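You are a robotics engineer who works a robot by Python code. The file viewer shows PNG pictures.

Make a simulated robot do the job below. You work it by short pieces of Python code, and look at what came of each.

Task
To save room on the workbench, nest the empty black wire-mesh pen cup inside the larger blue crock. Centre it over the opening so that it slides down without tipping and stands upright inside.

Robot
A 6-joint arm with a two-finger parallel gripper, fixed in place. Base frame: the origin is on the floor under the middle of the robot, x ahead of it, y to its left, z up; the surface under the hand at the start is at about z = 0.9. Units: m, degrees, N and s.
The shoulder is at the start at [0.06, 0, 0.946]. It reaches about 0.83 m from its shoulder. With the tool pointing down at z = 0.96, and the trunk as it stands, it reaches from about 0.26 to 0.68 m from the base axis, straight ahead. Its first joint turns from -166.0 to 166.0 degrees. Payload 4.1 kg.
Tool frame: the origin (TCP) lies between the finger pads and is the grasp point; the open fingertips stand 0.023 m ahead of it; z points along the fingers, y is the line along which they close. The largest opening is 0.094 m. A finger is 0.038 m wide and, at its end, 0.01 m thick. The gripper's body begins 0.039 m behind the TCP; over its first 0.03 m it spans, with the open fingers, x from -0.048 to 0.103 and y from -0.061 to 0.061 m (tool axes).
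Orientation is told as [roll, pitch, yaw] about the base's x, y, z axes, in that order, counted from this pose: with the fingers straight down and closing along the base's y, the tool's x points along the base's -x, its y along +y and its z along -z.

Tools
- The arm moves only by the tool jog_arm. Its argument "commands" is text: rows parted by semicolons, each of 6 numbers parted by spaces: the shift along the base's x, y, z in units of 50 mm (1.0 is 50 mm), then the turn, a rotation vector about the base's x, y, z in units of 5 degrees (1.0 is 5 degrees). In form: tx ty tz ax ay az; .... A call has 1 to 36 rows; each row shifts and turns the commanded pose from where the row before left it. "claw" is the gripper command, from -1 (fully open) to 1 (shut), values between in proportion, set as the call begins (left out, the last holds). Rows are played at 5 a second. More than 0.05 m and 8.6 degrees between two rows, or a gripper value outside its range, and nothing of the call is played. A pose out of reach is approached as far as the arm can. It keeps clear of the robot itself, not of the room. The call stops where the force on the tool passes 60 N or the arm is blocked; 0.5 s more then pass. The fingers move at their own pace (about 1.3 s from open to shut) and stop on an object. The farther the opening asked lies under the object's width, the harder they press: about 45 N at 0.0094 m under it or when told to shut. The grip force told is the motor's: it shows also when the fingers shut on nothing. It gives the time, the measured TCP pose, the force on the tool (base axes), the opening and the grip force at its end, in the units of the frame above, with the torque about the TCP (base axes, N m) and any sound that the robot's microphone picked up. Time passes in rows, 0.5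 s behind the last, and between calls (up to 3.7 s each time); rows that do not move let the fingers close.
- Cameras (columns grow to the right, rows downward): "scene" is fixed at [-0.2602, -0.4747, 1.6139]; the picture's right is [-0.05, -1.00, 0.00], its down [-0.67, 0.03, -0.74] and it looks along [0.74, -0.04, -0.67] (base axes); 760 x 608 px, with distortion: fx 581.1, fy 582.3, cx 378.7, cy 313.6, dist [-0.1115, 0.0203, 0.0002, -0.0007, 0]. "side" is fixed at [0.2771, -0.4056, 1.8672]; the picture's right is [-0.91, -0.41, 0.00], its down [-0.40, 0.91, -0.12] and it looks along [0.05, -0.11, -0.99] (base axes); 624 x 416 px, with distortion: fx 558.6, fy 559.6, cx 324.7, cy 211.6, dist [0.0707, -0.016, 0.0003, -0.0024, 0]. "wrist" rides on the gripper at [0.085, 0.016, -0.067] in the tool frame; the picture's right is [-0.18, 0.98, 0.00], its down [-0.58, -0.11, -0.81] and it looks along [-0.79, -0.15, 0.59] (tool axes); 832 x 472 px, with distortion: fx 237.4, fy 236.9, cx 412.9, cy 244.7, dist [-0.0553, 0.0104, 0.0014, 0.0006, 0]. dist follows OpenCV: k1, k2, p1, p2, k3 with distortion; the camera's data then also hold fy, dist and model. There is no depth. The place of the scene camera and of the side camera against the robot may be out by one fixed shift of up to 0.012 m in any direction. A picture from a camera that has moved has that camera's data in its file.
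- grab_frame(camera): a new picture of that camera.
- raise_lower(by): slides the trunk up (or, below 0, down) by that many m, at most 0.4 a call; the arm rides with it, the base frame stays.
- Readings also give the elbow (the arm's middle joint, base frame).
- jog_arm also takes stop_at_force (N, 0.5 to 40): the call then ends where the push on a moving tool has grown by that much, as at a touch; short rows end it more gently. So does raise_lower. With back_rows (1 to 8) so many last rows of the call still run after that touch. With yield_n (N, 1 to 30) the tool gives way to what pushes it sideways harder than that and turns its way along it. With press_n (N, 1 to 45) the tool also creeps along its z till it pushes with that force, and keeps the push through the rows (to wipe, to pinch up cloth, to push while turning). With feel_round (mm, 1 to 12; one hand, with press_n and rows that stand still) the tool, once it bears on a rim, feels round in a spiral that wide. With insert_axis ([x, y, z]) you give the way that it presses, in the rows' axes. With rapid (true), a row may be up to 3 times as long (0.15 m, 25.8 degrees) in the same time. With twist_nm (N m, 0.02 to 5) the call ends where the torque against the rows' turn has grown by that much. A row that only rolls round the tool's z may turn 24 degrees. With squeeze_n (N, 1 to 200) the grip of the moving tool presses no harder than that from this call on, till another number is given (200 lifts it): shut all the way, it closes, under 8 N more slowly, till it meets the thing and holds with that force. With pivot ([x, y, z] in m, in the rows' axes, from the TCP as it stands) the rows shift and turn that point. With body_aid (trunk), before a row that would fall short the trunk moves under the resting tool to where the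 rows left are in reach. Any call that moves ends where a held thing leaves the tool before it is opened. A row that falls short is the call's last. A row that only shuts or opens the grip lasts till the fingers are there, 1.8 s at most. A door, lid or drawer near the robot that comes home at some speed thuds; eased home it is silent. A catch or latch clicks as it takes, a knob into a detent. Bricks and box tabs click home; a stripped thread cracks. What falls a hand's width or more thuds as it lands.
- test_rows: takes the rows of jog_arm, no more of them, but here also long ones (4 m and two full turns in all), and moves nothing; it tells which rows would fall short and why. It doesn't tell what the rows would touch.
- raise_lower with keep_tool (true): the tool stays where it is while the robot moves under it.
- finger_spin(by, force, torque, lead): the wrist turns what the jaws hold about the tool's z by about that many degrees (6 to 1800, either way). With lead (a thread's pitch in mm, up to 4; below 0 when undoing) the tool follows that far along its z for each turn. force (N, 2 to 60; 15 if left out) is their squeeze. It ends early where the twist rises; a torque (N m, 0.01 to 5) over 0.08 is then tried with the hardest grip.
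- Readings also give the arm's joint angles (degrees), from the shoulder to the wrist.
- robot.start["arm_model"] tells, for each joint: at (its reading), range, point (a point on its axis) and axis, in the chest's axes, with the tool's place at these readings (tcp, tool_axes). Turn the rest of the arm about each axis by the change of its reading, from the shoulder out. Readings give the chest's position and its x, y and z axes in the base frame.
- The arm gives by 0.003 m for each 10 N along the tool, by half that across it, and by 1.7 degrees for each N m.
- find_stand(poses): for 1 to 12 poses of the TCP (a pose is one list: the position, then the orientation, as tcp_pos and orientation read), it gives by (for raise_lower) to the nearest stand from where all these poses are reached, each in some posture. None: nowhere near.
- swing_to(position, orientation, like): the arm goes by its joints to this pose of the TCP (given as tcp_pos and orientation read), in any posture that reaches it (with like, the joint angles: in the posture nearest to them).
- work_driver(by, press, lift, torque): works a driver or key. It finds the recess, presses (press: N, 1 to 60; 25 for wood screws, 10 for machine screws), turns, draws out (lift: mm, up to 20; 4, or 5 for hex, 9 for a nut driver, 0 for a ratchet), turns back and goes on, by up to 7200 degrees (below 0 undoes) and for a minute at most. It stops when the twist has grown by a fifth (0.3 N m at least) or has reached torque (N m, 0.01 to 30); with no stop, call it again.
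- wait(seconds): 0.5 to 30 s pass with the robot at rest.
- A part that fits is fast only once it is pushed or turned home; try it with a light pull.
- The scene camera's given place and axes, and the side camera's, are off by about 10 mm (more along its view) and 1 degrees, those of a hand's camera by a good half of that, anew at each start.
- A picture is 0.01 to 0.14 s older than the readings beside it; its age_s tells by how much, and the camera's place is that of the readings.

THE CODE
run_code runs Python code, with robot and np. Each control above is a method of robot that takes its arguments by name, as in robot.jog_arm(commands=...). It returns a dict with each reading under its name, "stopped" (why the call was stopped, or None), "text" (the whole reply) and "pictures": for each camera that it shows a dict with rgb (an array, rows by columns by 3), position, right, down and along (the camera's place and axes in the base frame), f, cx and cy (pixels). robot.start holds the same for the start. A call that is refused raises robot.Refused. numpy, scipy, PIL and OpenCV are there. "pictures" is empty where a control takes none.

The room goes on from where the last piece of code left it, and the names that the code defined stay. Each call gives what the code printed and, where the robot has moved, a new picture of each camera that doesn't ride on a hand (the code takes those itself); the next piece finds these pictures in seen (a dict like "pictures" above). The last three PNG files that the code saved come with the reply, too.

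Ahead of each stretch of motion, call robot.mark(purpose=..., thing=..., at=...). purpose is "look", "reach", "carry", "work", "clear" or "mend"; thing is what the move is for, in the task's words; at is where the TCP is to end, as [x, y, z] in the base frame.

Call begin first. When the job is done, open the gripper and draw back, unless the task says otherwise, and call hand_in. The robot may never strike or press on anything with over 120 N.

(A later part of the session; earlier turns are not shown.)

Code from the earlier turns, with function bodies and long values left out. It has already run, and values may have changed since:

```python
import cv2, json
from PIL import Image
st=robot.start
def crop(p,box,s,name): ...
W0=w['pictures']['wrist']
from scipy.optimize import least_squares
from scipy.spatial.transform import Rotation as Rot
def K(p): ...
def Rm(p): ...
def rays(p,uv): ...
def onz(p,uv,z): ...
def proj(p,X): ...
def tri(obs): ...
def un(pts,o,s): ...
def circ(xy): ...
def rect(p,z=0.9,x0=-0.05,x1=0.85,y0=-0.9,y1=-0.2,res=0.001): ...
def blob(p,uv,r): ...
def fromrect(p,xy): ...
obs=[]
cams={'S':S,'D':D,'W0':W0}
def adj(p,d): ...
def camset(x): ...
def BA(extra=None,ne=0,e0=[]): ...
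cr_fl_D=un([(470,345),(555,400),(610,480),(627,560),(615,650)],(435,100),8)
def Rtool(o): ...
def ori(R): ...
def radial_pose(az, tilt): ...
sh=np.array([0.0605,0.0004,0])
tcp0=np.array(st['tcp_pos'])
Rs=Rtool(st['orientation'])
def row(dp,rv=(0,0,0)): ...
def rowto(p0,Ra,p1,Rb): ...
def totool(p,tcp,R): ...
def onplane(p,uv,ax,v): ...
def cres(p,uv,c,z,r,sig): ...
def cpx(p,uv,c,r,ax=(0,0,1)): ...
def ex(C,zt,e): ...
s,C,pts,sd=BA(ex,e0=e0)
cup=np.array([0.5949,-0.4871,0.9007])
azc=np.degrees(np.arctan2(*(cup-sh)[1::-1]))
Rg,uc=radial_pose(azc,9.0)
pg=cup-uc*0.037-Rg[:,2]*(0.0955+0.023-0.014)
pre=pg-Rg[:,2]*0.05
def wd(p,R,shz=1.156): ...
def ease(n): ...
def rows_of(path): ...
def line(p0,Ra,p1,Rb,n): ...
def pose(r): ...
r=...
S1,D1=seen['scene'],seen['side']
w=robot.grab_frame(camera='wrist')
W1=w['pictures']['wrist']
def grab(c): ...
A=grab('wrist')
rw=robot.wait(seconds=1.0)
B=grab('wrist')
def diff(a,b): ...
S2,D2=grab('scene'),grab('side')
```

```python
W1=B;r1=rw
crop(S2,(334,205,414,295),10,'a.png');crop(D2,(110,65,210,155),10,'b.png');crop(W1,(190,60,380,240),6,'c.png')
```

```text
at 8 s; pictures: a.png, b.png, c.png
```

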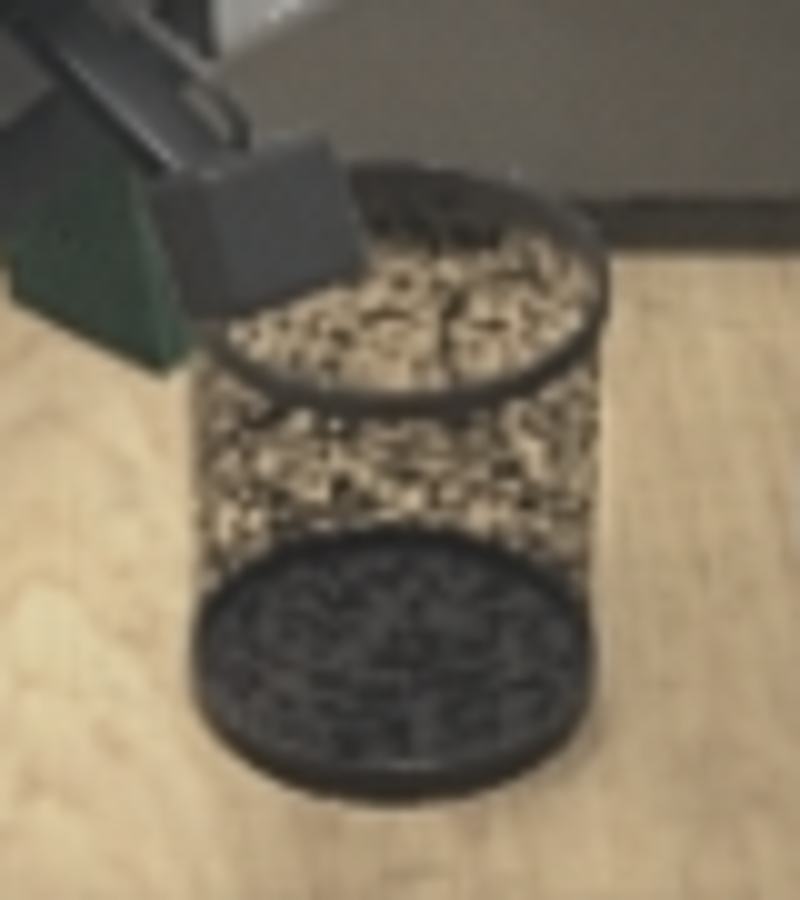

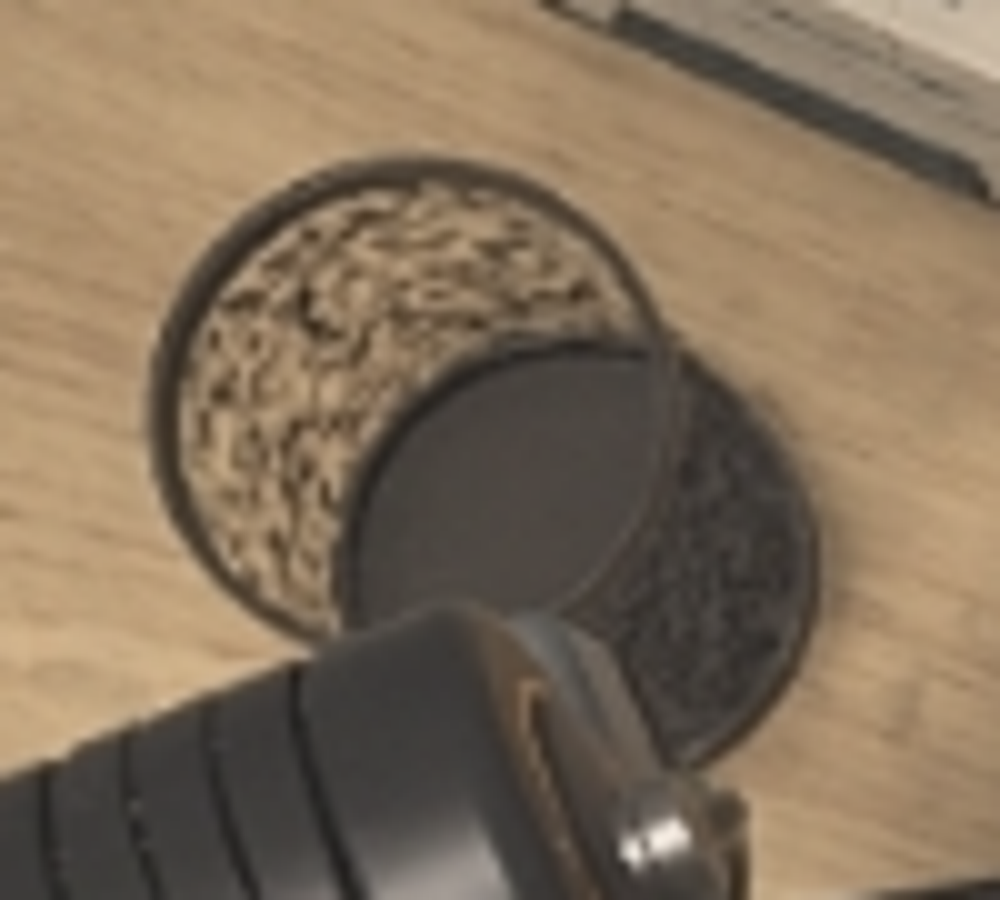

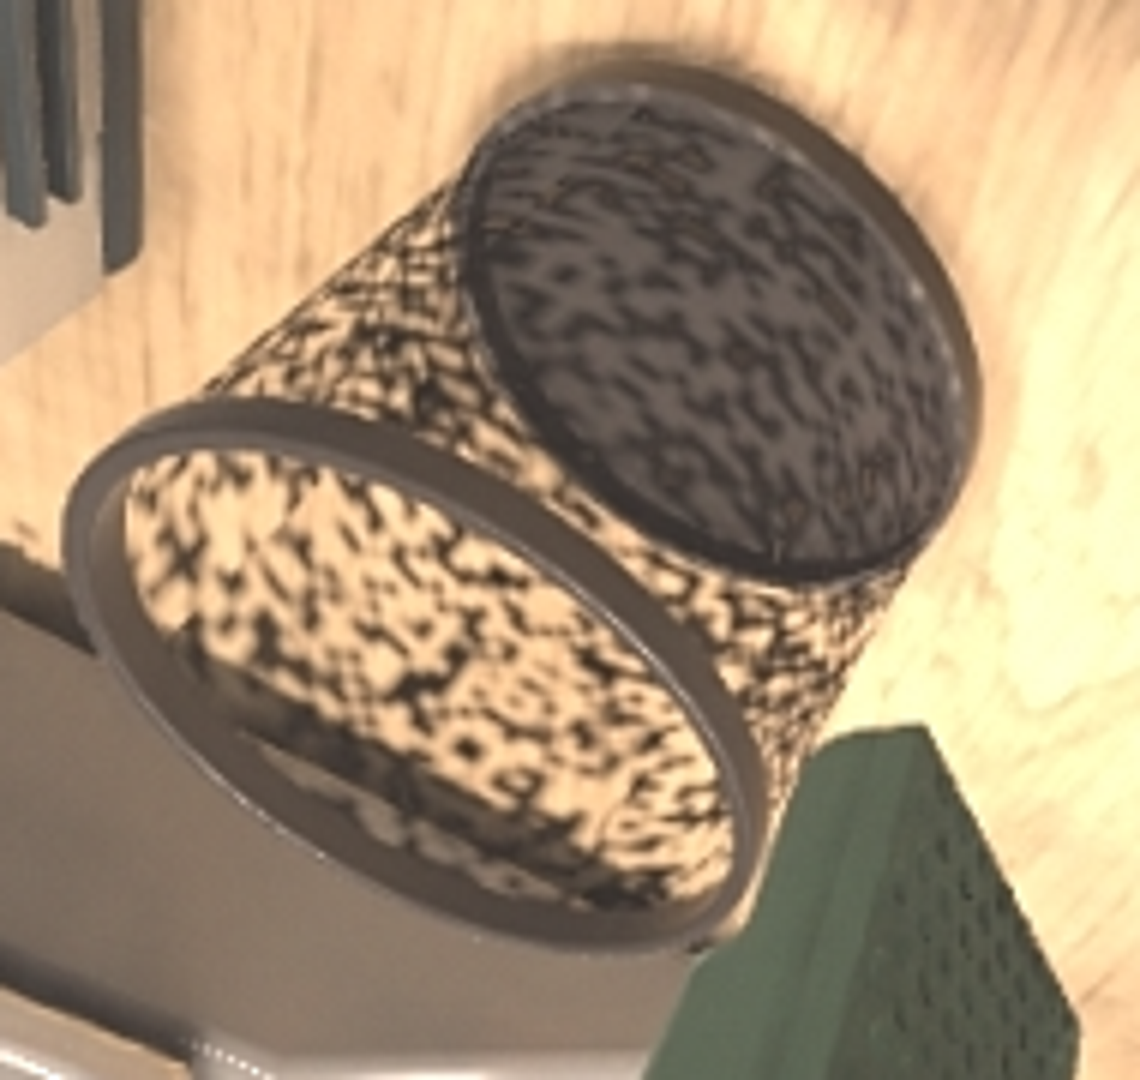

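```python
cams['W1']=W1
for k,xy in[('c0',(887,286)),('c1',(1157,1)),('c2',(1265,175))]: obs.append(('W1',k,un([xy],(0,0),2)[0]))
for k,xy in[('k8',(1094,416)),('k9',(838,531))]: obs.append(('W1',k,un([xy],(0,0),2)[0]))
c2_top_W=un([(78,550),(110,470),(230,433),(400,475),(560,578),(690,700),(745,840),(715,910),(600,943),(475,930),(320,848),(180,735),(105,640)],(190,60),6) # crest of the bead
c2_bot_W=un([(660,58),(780,100),(900,205),(965,320),(983,410),(560,80)],(190,60),6)
c2_m_S=un([(400,403),(300,392),(225,355),(500,388),(570,345),(600,285),(560,215),(420,175)],(334,205),10)
c2_m_D=un([(161,415),(410,167),(228,255),(600,240),(228,580),(676,420),(600,590)],(110,65),10)
fS=un([(316,759),(364,655),(849,745)],(90,130),6)
def ex2(C,zt,e):
    r=[ex(C,zt,e[:12])];w=e[0];cz,cr=e[4:6];x,y,zc,rb=e[12:16]
    r+=[cpx(C['S'],c2_m_S,[x,y,cz],cr)/.6,cpx(C['D'],c2_m_D,[x,y,cz],cr)/.6,cpx(C['W1'],c2_top_W,[x,y,zc],cr)/.7,cpx(C['W1'],c2_bot_W,[x,y,zt+.0005],rb)/.7,[(zc-cz-.0025)/.001]]
    r.append(((proj(C['S'],[tcp0+Rs@v for v in([w,.047,.023],[-w,.047,.023],[w,-.056,.023])])-fS)/.8).ravel())
    return np.concatenate(r)
s,C,pts,sd=BA(ex2,e0=list(s.x[19:31])+[.645,-.527,.997,.04])
print(s.x[:19],'\n',s.x[19:35],'\n',sd[18:35],np.sqrt(np.mean(s.fun**2)),np.abs(s.fun).max())
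print([np.linalg.norm(pts['c%d'%i]-pts['c%d'%((i+1)%4)]) for i in range(4)])
cup=np.array([*s.x[31:33],s.x[18]]);H=s.x[33]-s.x[18];azc=np.degrees(np.arctan2(*(cup-sh)[1::-1]));print(cup,H,azc,np.hypot(*(cup-sh)[:2]))
for tilt in[16,18,20,22,24,26]:
    R,u=radial_pose(azc,tilt);p=cup-u*0.037-R[:,2]*(H+0.009);print(tilt,p,wd(p,R))
```

```text
[ 0.0069  0.0069 -0.003  -0.0052 -0.0092  0.0106 -0.0135  0.0038  0.0146  0.0076  0.002   0.0056  0.0001  0.0007  0.008   0.0007 -0.0009 -0.0011  0.9003] 
 [ 0.0177 -0.0277  0.594  -0.4869  0.9939  0.039   0.1197 -0.6674  1.0609  0.0594  1.0454  0.0533  0.6446 -0.5251  0.9959  0.0399] 
 [0.0007 0.0003 0.0004 0.0009 0.0006 0.001  0.0002 0.0009 0.0015 0.001  0.0003 0.0014 0.0005 0.0008 0.0004 0.0007 0.0005] 0.6213056276557654 2.621626488868125
[np.float64(0.1261493652893465), np.float64(0.07538480705018233), np.float64(0.12603703314384582), np.float64(0.07555865913035195)]
[ 0.6446 -0.5251  0.9003] 0.09557461692525593 -41.973885629428565 0.7857200798520518
16 [ 0.5957 -0.4811  1.0009] 0.6712754625677981
18 [ 0.5931 -0.4787  0.9998] 0.6618200513386181
20 [ 0.5905 -0.4764  0.9986] 0.6524771110806267
22 [ 0.588  -0.4741  0.9973] 0.6432631713332139
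24 [ 0.5855 -0.4719  0.9959] 0.6341953227201031
26 [ 0.5831 -0.4697  0.9943] 0.6252912064466712
at 8 s; pictures: none, as the robot has not moved
```

```python
Rg,uc=radial_pose(azc,22.0)
pg=cup-uc*0.037-Rg[:,2]*(H+0.023-0.015)
pg0=pg+np.array([0,0,-0.004])
p0,Ra=pose(r1)
tipv=np.array([0,-0.047,0.023])
a=p0+Ra@tipv;c=pg0+Rg@tipv;b=np.array([c[0],c[1],a[2]])
rv=Rot.from_matrix(Rg@Ra.T).as_rotvec();path=[]
for t in ease(9):
    R=Rot.from_rotvec(rv*(1-(1-t)**2)).as_matrix()@Ra
    q=(1-t)**2*a+2*t*(1-t)*b+t*t*c;path.append((q-R@tipv,R))
    print(round((q-cup)@uc,4),round(q[2]-cup[2],4),round(wd(*path[-1]),4))
cmd=rows_of(path);t=robot.test_rows(commands=cmd);print(t['text'])
assert 'every row' in t['text']
robot.mark(purpose='reach',thing='black wire-mesh pen cup',at=[float(v) for v in pg0])
r=robot.jog_arm(commands=cmd,claw=-1);print(pg0,r['text'])
W2=grab('wrist');r2=r
def cw(p): return adj(p,s.x[12:18])
def draw(p,circles,name,sc=2):
    im=cv2.resize(p['rgb'],None,fx=sc,fy=sc,interpolation=cv2.INTER_CUBIC)
    for c,rr,*ax in circles:
        ax=np.array(ax[0] if ax else (0,0,1.));e1=np.cross(ax,[0,1,0.01]);e1/=np.linalg.norm(e1);e2=np.cross(ax,e1)
        t=np.linspace(0,2*np.pi,61)
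        for q in proj(p,np.array(c)+rr*(np.outer(np.cos(t),e1)+np.outer(np.sin(t),e2))):
            if np.abs(q).max()<3000: cv2.circle(im,tuple(int(v) for v in (q+.5)*sc),1,(255,0,0),-1)
    Image.fromarray(im).save(name)
draw(cw(W2),[(cup+[0,0,H],.039),(cup,.04)],'w.png')
```

```text
-0.0732 0.137 0.6388
-0.0699 0.1369 0.6391
-0.0615 0.1362 0.6399
-0.0508 0.1337 0.6409
-0.0405 0.1285 0.6419
-0.0322 0.1204 0.6428
-0.0269 0.1103 0.6433
-0.0244 0.0998 0.6436
-0.0237 0.0916 0.6436
-0.0236 0.0883 0.6436
every row is in reach
[ 0.5883 -0.4744  0.9924] time_s: 10.3
tcp_pos: [0.5884, -0.4744, 0.9923]
orientation: [-21.9, 0.0, 48.2]
contact_force: [-0.6, 0.3, -0.7]
wrist_torque: [0.0, -0.02, -0.02]
finger_gap: 0.0938
grasp_force: 0.0
joint angles: [41.9, 73.3, 0.0, 32.0, 0.1, 52.8, -90.2]
elbow: [0.2901, -0.2114, 1.2137]
joints allow a turn about the tool's z of: [260.0, -80.0]
trunk travel left (down, up): [-0.586, 0.004]
chest position: [-0.0004, 0.0005, 1.1558]
chest axes: [[1.0, 0.0, 0.0001], [0.0, 1.0, 0.0], [-0.0001, 0.0, 1.0]]
at 10 s; pictures: scene, side, w.png
```

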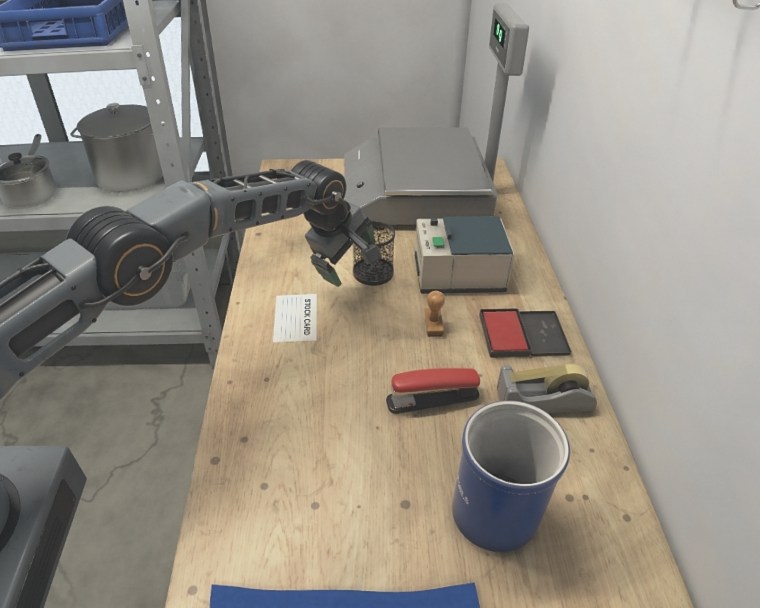

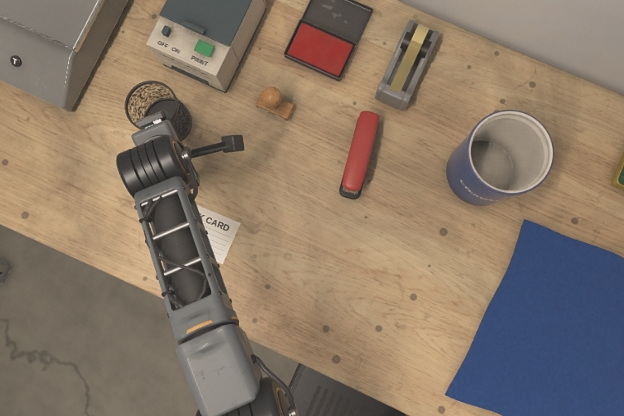

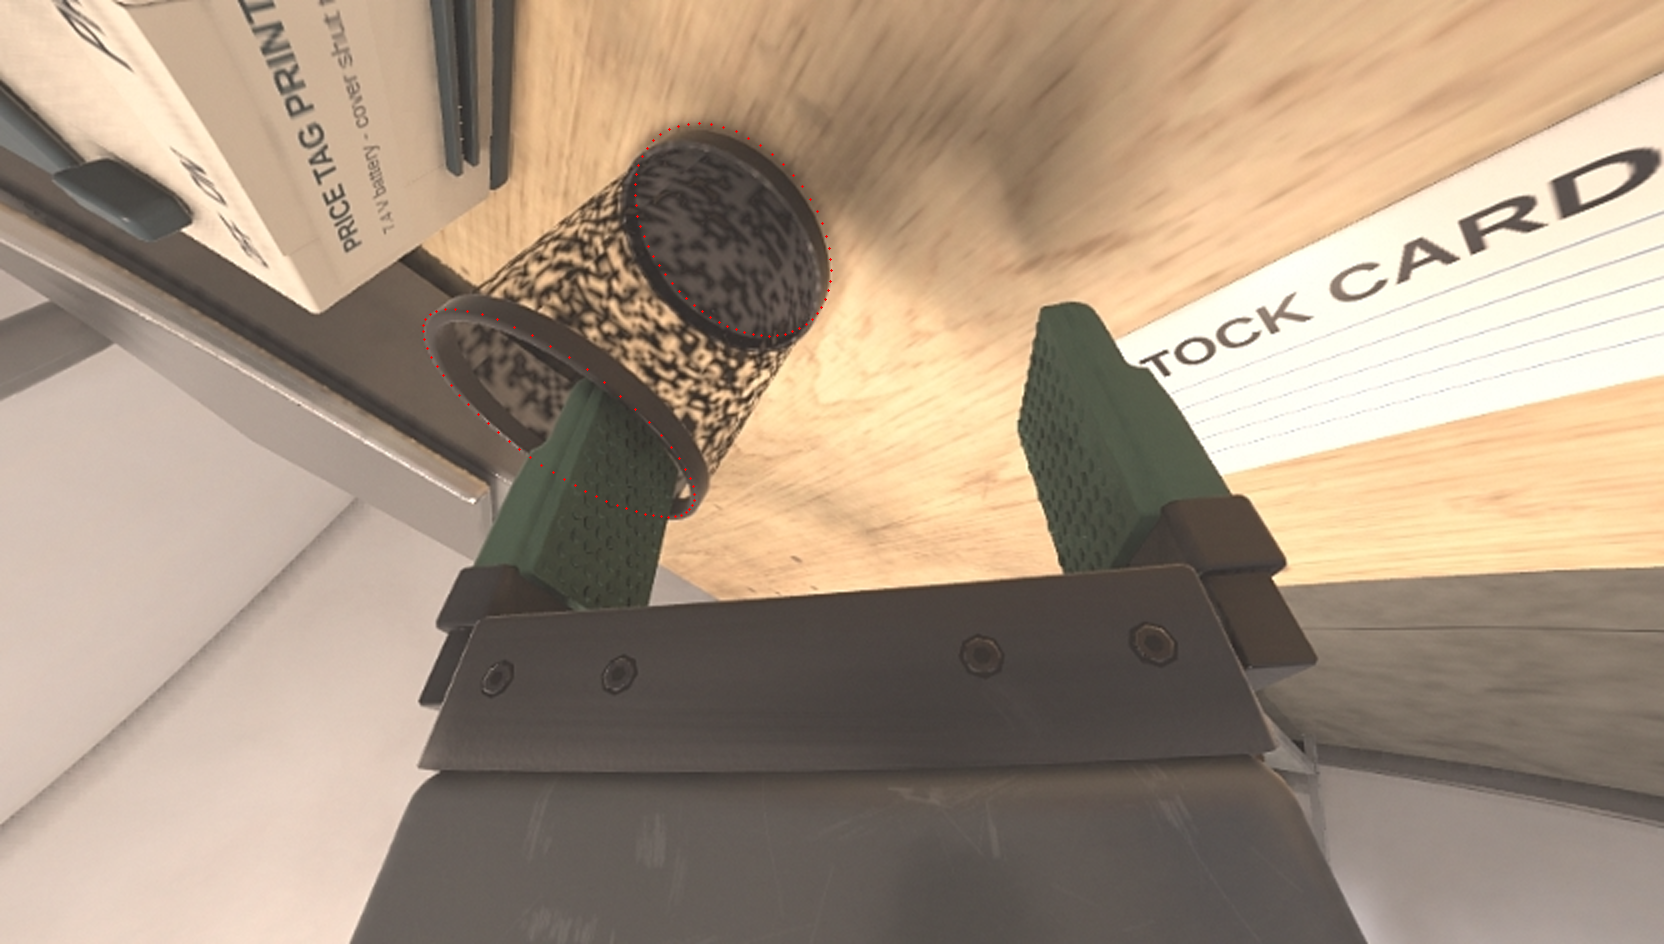

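```python
assert diff(W2,grab('wrist'))<1500
robot.mark(purpose='reach',thing='black wire-mesh pen cup',at=[float(v) for v in pg])
cmd=';'.join([row([0,0,d]) for d in(.0005,.0005,.0006,.0012,.0012)]+[row([0,0,0])]*4)
r=robot.jog_arm(commands=cmd,claw=1,squeeze_n=22);print(r['text'])
W3=grab('wrist');r3=r
p,R=pose(r);ct=p+R@[0,-0.037,0.008]
draw(cw(W3),[(ct,.039,R[:,2]),(ct+R[:,2]*H,.04,R[:,2])],'w.png')
```

```text
time_s: 15.8
tcp_pos: [0.588, -0.4739, 0.9962]
orientation: [-22.0, 0.4, 48.3]
contact_force: [0.4, 0.3, -2.1]
mean force: [-0.09, 0.12, -1.16]
wrist_torque: [0.03, 0.05, 0.0]
finger_gap: 0.008
grasp_force: 33.3
joint angles: [41.8, 72.6, 0.0, 32.7, -0.4, 52.7, -89.9]
elbow: [0.2897, -0.2049, 1.214]
joints allow a turn about the tool's z of: [260.0, -80.0]
trunk travel left (down, up): [-0.586, 0.004]
chest position: [-0.0002, 0.0003, 1.1558]
chest axes: [[1.0, 0.0, -0.0001], [0.0, 1.0, 0.0001], [0.0001, -0.0001, 1.0]]
at 16 s; pictures: scene, side, w.png
```

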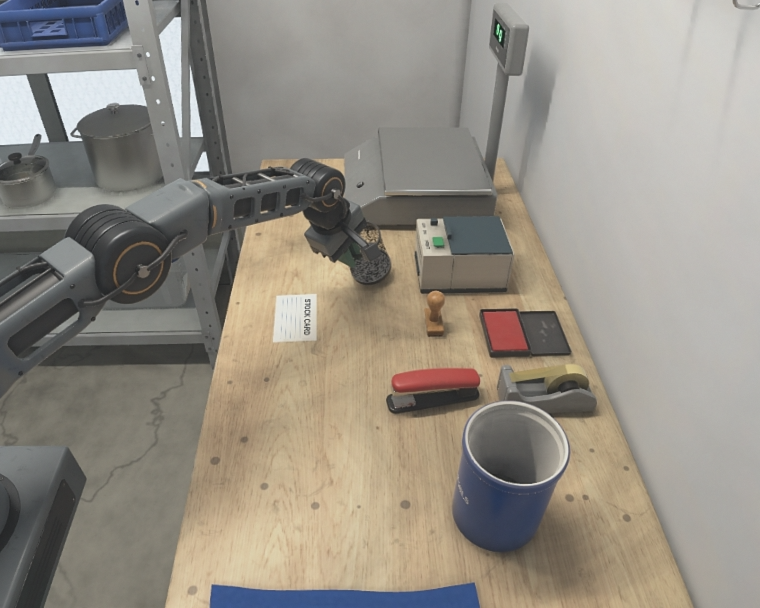

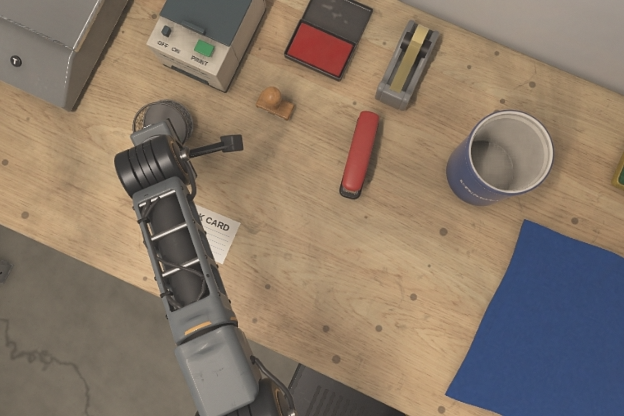

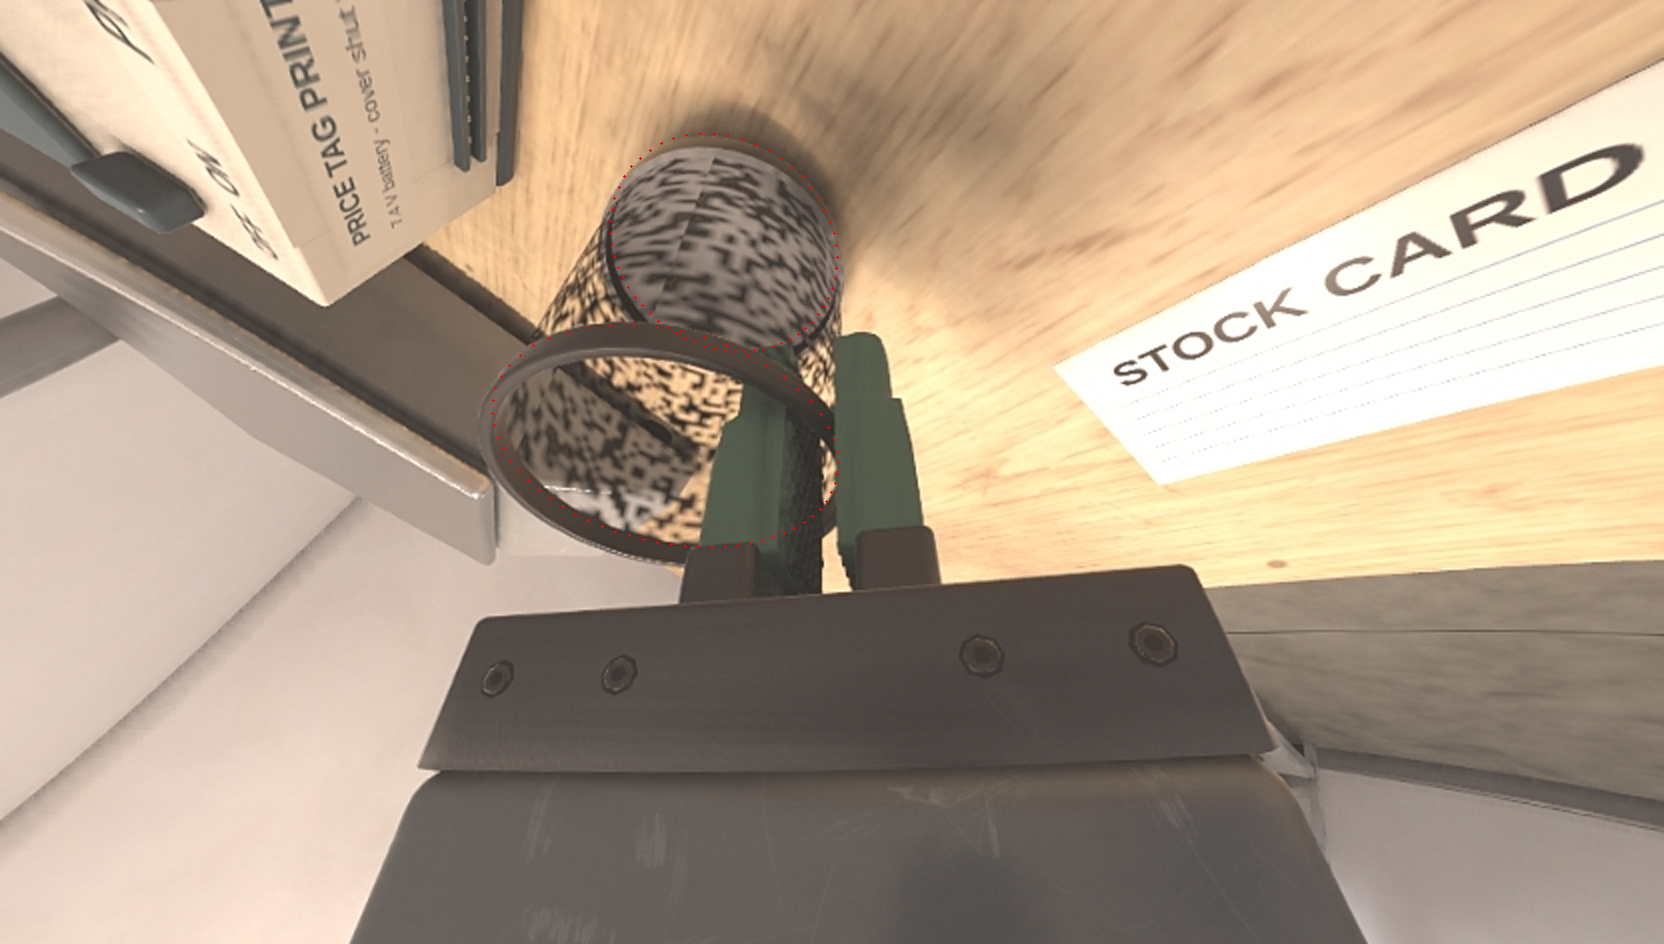

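```python
W3=grab('wrist');crop(W3,(225,55,475,295),5,'c.png')
```

```text
at 16 s; pictures: c.png
```

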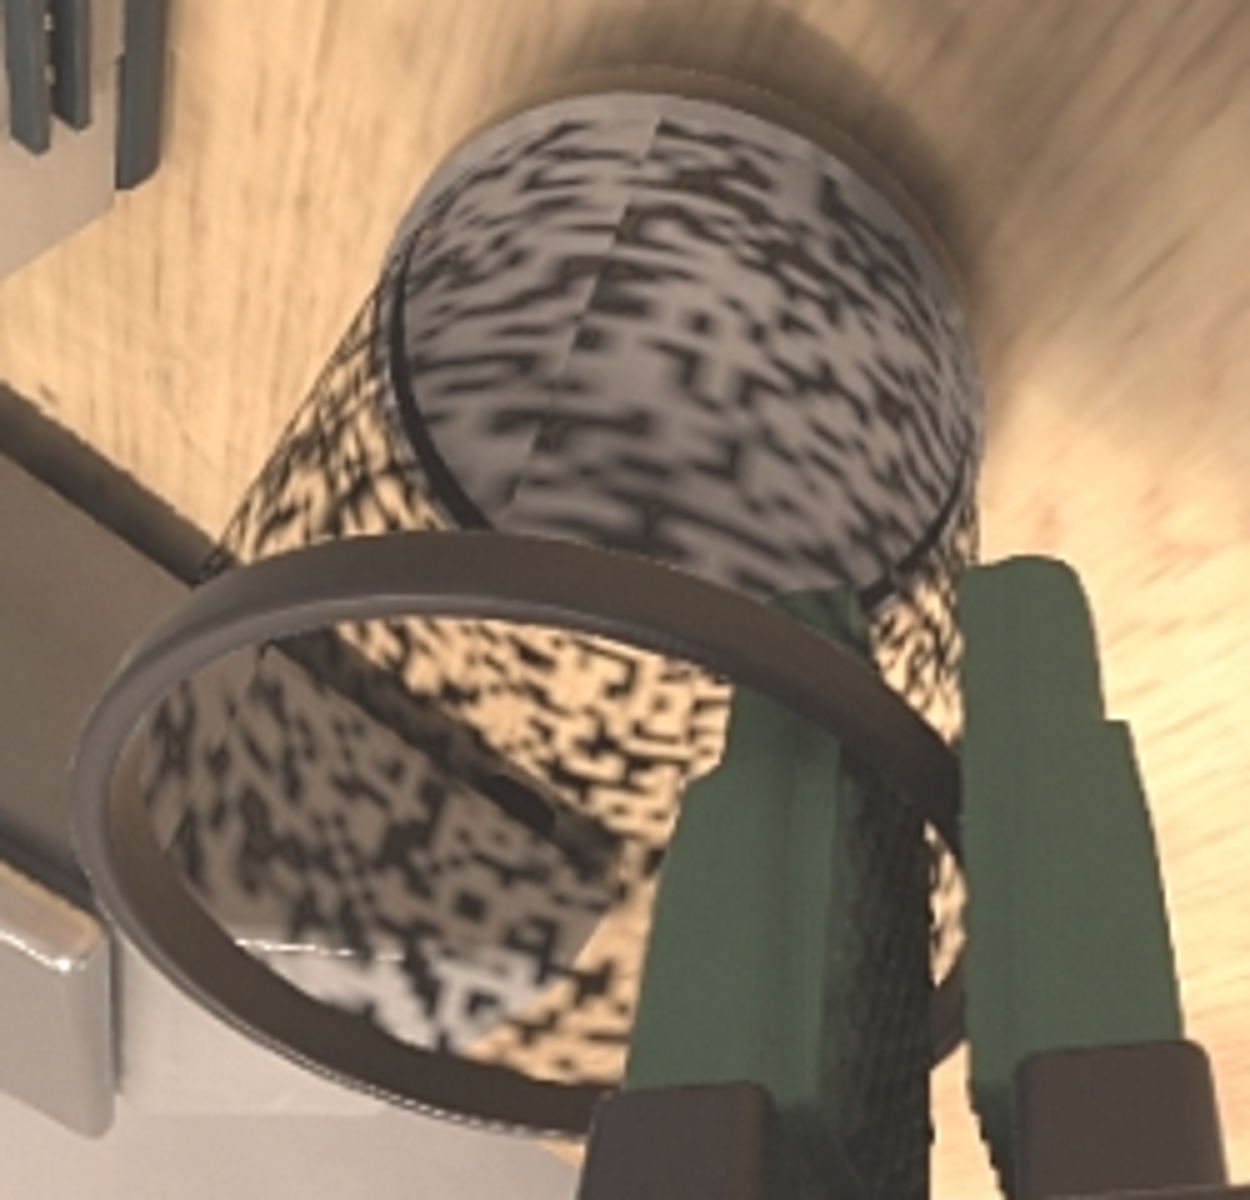

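```python
T=totool(C['W0'],tcp0,Rs)
h_top=un([(90,810),(115,715),(190,643),(300,607),(440,597),(600,620),(740,672),(860,745),(130,940),(220,1030),(330,1085),(440,1115),(560,1131)],(225,55),5)
h_bot=un([(560,73),(640,65),(730,78),(830,122),(910,192),(958,270)],(225,55),5)
h_side=un([(375,295),(300,415),(230,535),(982,450),(979,555)],(225,55),5)
def fitcup(top,bot,side,x0=[0,-.037,.005,0,0,.039]):
    def f(x):
        ax=np.array([x[3],x[4],1]);ax/=np.linalg.norm(ax)
        d=rays(T,side);n=np.cross(d,ax);n/=np.linalg.norm(n,axis=1)[:,None]
        return np.r_[cpx(T,top,x[:3],.039,ax),cpx(T,bot,x[:3]+ax*(H-.0005),.0399,ax),(np.abs(n@(x[:3]-T['position']))-x[5])/.0005]
    q=least_squares(f,x0,x_scale=.01);ax=np.array([q.x[3],q.x[4],1]);ax/=np.linalg.norm(ax)
    print('top',q.x[:3],'bot',q.x[:3]+ax*H,'tilt',np.degrees(q.x[3:5]),'rwall',q.x[5],'res',np.round(q.fun,1));return q.x[:3],ax
ctop,cax=fitcup(h_top,h_bot,h_side)
crock=np.array(s.x[25:28]);azk=np.degrees(np.arctan2(*(crock-sh)[1::-1]));print(crock,azk,np.hypot(*(crock-sh)[:2]))
for z in [.905,.91,.915,.92]: print('floor',z,circ(onz(C['D'],cr_fl_D,z)),np.linalg.norm(onz(C['D'],cr_fl_D,z)[:,:2]-crock[:2],axis=1))
cbot=ctop+cax*H
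for clear in(.01,.02,.03):
  for tilt in(2,3,4,5,6,7,8):
    R,u=radial_pose(azk,tilt);p=crock+[0,0,clear]-R@cbot;print(clear,tilt,p,round(wd(p,R),4))
```

```text
top [ 0.0001 -0.0349  0.0003] bot [ 0.0011 -0.0344  0.0959] tilt [0.5823 0.2671] rwall 0.03848457426847007 res [ 2.1  1.  -1.  -0.9 -0.8 -0.4  0.6  1.4 -0.9 -2.3 -1.3  0.4  2.  -1.2 -0.2  0.3  0.2  0.1  0.3 -0.2 -0.2 -0.6  1.2 -0.3]
[ 0.1197 -0.6674  1.0609] -84.9350347197358 0.6703763234806648
floor 0.905 [ 0.1167 -0.6709  0.0516  0.0001] [0.0552 0.0561 0.0564 0.0557 0.055 ]
floor 0.91 [ 0.1176 -0.6695  0.0513  0.0001] [0.0534 0.0541 0.0544 0.054  0.0536]
floor 0.915 [ 0.1185 -0.668   0.0511  0.0001] [0.0517 0.0522 0.0525 0.0523 0.0524]
floor 0.92 [ 0.1194 -0.6666  0.0508  0.0001] [0.05   0.0502 0.0506 0.0506 0.0511]
0.01 2 [ 0.1174 -0.6297  1.1655] 0.6536
0.01 3 [ 0.1173 -0.628   1.1649] 0.6488
0.01 4 [ 0.1171 -0.6264  1.1642] 0.6441
0.01 5 [ 0.117  -0.6248  1.1634] 0.6393
0.01 6 [ 0.1169 -0.6232  1.1627] 0.6345
0.01 7 [ 0.1167 -0.6216  1.1619] 0.6297
0.01 8 [ 0.1166 -0.62    1.1611] 0.6249
0.02 2 [ 0.1174 -0.6297  1.1755] 0.6565
0.02 3 [ 0.1173 -0.628   1.1749] 0.6518
0.02 4 [ 0.1171 -0.6264  1.1742] 0.647
0.02 5 [ 0.117  -0.6248  1.1734] 0.6422
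0.02 6 [ 0.1169 -0.6232  1.1727] 0.6375
0.02 7 [ 0.1167 -0.6216  1.1719] 0.6327
0.02 8 [ 0.1166 -0.62    1.1711] 0.6279
0.03 2 [ 0.1174 -0.6297  1.1855] 0.6596
0.03 3 [ 0.1173 -0.628   1.1849] 0.6549
0.03 4 [ 0.1171 -0.6264  1.1842] 0.6501
0.03 5 [ 0.117  -0.6248  1.1834] 0.6453
0.03 6 [ 0.1169 -0.6232  1.1827] 0.6405
0.03 7 [ 0.1167 -0.6216  1.1819] 0.6358
0.03 8 [ 0.1166 -0.62    1.1811] 0.631
at 16 s; pictures: none, as the robot has not moved
```

```python
p0,Ra=pose(r3);b0=p0+Ra@cbot
rad0=np.hypot(*(b0-sh)[:2]);az0=np.degrees(np.arctan2(*(b0-sh)[1::-1]));rad1=np.hypot(*(crock-sh)[:2])+0.002
ss=lambda t:(lambda x:x*x*(3-2*x))(np.clip(t,0,1))
N=22;path=[(p0,Ra)]
for i in range(1,N+1):
    t=i/N
    az=az0+(azk-az0)*ss((t-.15)/.85);z=b0[2]+(1.096-b0[2])*ss(t/.62)-0.01*ss((t-.75)/.25)
    k=ss((t-.04)/.8);rad=rad0+(rad1-rad0)*k;tilt=22+(6-22)*ss((t-.1)/.85)
    R,u=radial_pose(az,tilt);b=sh+u*rad+[0,0,z];path.append((b-R@cbot,R))
    print(i,b,round(tilt,1),round(wd(*path[-1]),4),round(np.linalg.norm(path[-1][0]-path[-2][0]),3),round(np.hypot(*(b-crock)[:2]),3))
assert max(wd(*q) for q in path)<0.647
cmd=rows_of(path)+';'+row([0,0,0]);t=robot.test_rows(commands=cmd);print(t['text'])
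assert 'every row' in t['text']
robot.mark(purpose='carry',thing='black wire-mesh pen cup',at=[float(v) for v in path[-1][0]])
r=robot.jog_arm(commands=cmd);print(path[-1][0],r['text'])
W4=grab('wrist');r4=r;p,R=pose(r)
draw(cw(W4),[(p+R@ctop,.039,R@cax),(p+R@cbot,.04,R@cax),(crock,.0594)],'w.png')
```

```text
1 [ 0.6376 -0.5202  0.9229] 22.0 0.6431 0.003 0.538
2 [ 0.6367 -0.5194  0.9304] 22.0 0.642 0.008 0.538
3 [ 0.6345 -0.5174  0.942 ] 21.9 0.6398 0.012 0.536
4 [ 0.6295 -0.5161  0.9567] 21.6 0.6375 0.016 0.532
5 [ 0.6178 -0.5203  0.9737] 21.0 0.6355 0.021 0.519
6 [ 0.5997 -0.5291  0.9923] 20.3 0.634 0.027 0.5
7 [ 0.5761 -0.5415  1.0116] 19.4 0.6332 0.032 0.473
8 [ 0.5475 -0.5563  1.0307] 18.3 0.6331 0.036 0.442
9 [ 0.5147 -0.5722  1.0488] 17.2 0.6337 0.038 0.406
10 [ 0.4784 -0.5883  1.0651] 16.0 0.6348 0.04 0.367
11 [ 0.4396 -0.6035  1.0788] 14.7 0.636 0.041 0.326
12 [ 0.3992 -0.6174  1.089 ] 13.4 0.6369 0.041 0.284
13 [ 0.3582 -0.6293  1.0949] 12.2 0.6371 0.04 0.242
14 [ 0.3175 -0.6392  1.096 ] 10.9 0.6365 0.038 0.2
15 [ 0.2783 -0.647   1.096 ] 9.8 0.6361 0.037 0.16
16 [ 0.2414 -0.6531  1.096 ] 8.7 0.6364 0.034 0.123
17 [ 0.2079 -0.6578  1.0958] 7.8 0.6374 0.031 0.089
18 [ 0.1786 -0.6618  1.0942] 7.0 0.6388 0.027 0.059
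19 [ 0.1543 -0.6654  1.0917] 6.5 0.6405 0.023 0.035
20 [ 0.1358 -0.6677  1.089 ] 6.1 0.6413 0.018 0.016
21 [ 0.124  -0.669   1.0869] 6.0 0.6412 0.011 0.005
22 [ 0.1199 -0.6694  1.086 ] 6.0 0.6409 0.004 0.002
every row is in reach
[ 0.117  -0.6252  1.1778] time_s: 20.9
tcp_pos: [0.1168, -0.6243, 1.1779]
orientation: [-6.1, 0.1, 5.0]
contact_force: [0.5, 0.2, -0.3]
wrist_torque: [0.07, -0.05, -0.01]
finger_gap: 0.008
grasp_force: 33.5
joint angles: [84.8, 53.6, 0.0, 35.4, 0.0, 85.0, -89.7]
elbow: [0.0848, -0.2711, 1.3083]
joints allow a turn about the tool's z of: [260.0, -80.0]
trunk travel left (down, up): [-0.586, 0.004]
chest position: [-0.0004, 0.0002, 1.1558]
chest axes: [[1.0, 0.0, 0.0001], [0.0, 1.0, 0.0002], [-0.0001, -0.0002, 1.0]]
at 21 s; pictures: scene, side, w.png
```

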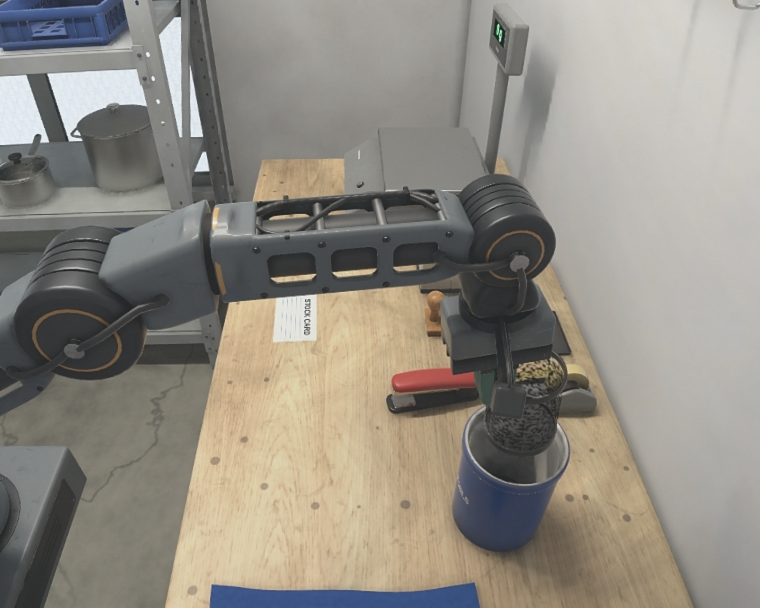

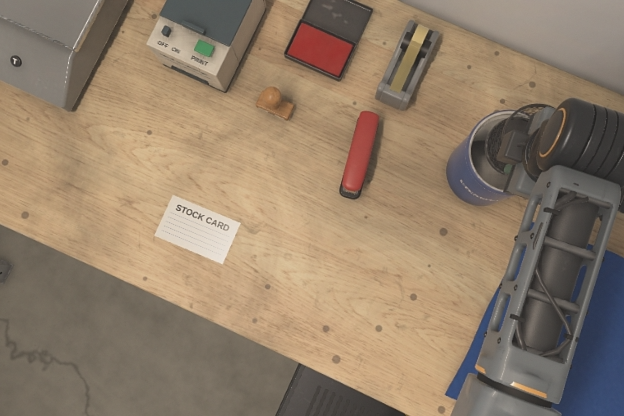

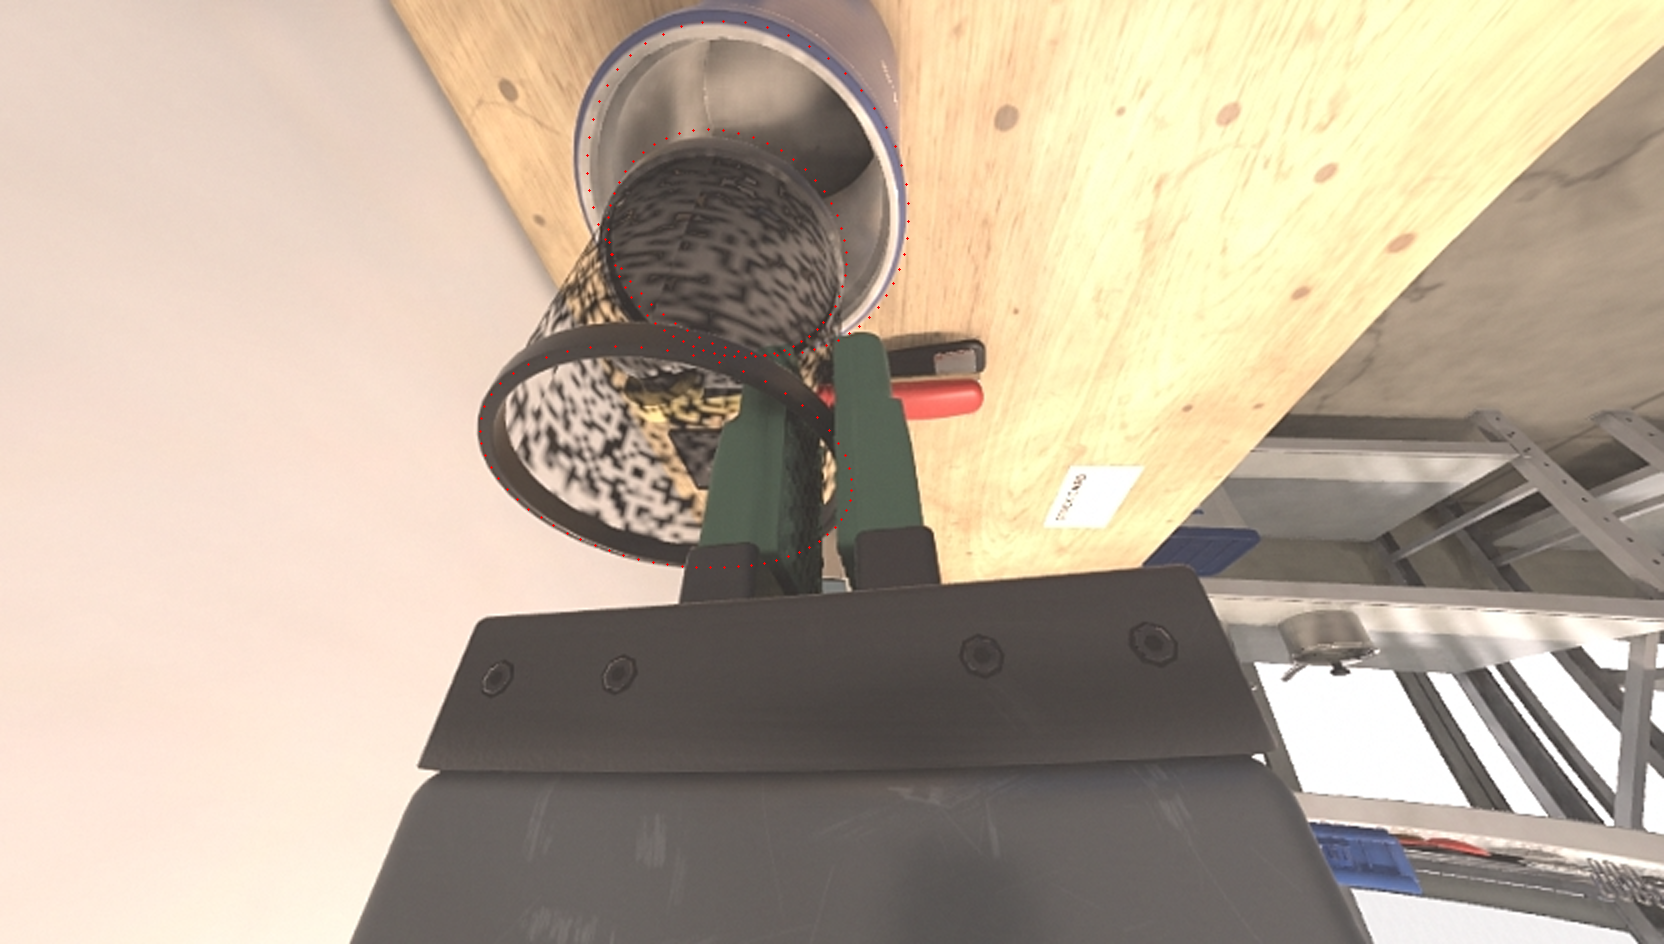

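```python
g=robot.grab_frame(camera='wrist');W4b=g['pictures']['wrist'];print(g.keys())
for Wx,rx in[(W0,st),(W1,r1),(W2,r2),(W3,r3),(W4,r4),(W4b,r4)]:
    q=totool(Wx,*pose(rx));print(q['position'],q['along'],q['right'])
print(diff(W4,W4b))
crop(W4b,(275,0,470,185),6,'c.png');crop(W4b,(225,55,475,295),5,'b.png')
S4=grab('scene');crop(S4,(440,330,590,500),6,'a.png')
```

```text
dict_keys(['stopped', 'text', 'taken', 'pictures'])
[ 0.0851  0.0158 -0.0666] [-0.792  -0.1501  0.5919] [-0.185   0.9827  0.0015]
[ 0.0877  0.0172 -0.0658] [-0.7919 -0.1495  0.5922] [-0.1857  0.9826 -0.0003]
[ 0.0852  0.0162 -0.0664] [-0.7919 -0.1494  0.592 ] [-0.1837  0.9829  0.0022]
[ 0.0859  0.0158 -0.067 ] [-0.7933 -0.1498  0.5901] [-0.1854  0.9826  0.0001]
[ 0.0842  0.0148 -0.0659] [-0.7939 -0.1496  0.5894] [-0.1853  0.9826 -0.0001]
[ 0.0842  0.0148 -0.0659] [-0.7939 -0.1496  0.5894] [-0.1853  0.9826 -0.0001]
0
at 21 s; pictures: c.png, b.png, a.png
```

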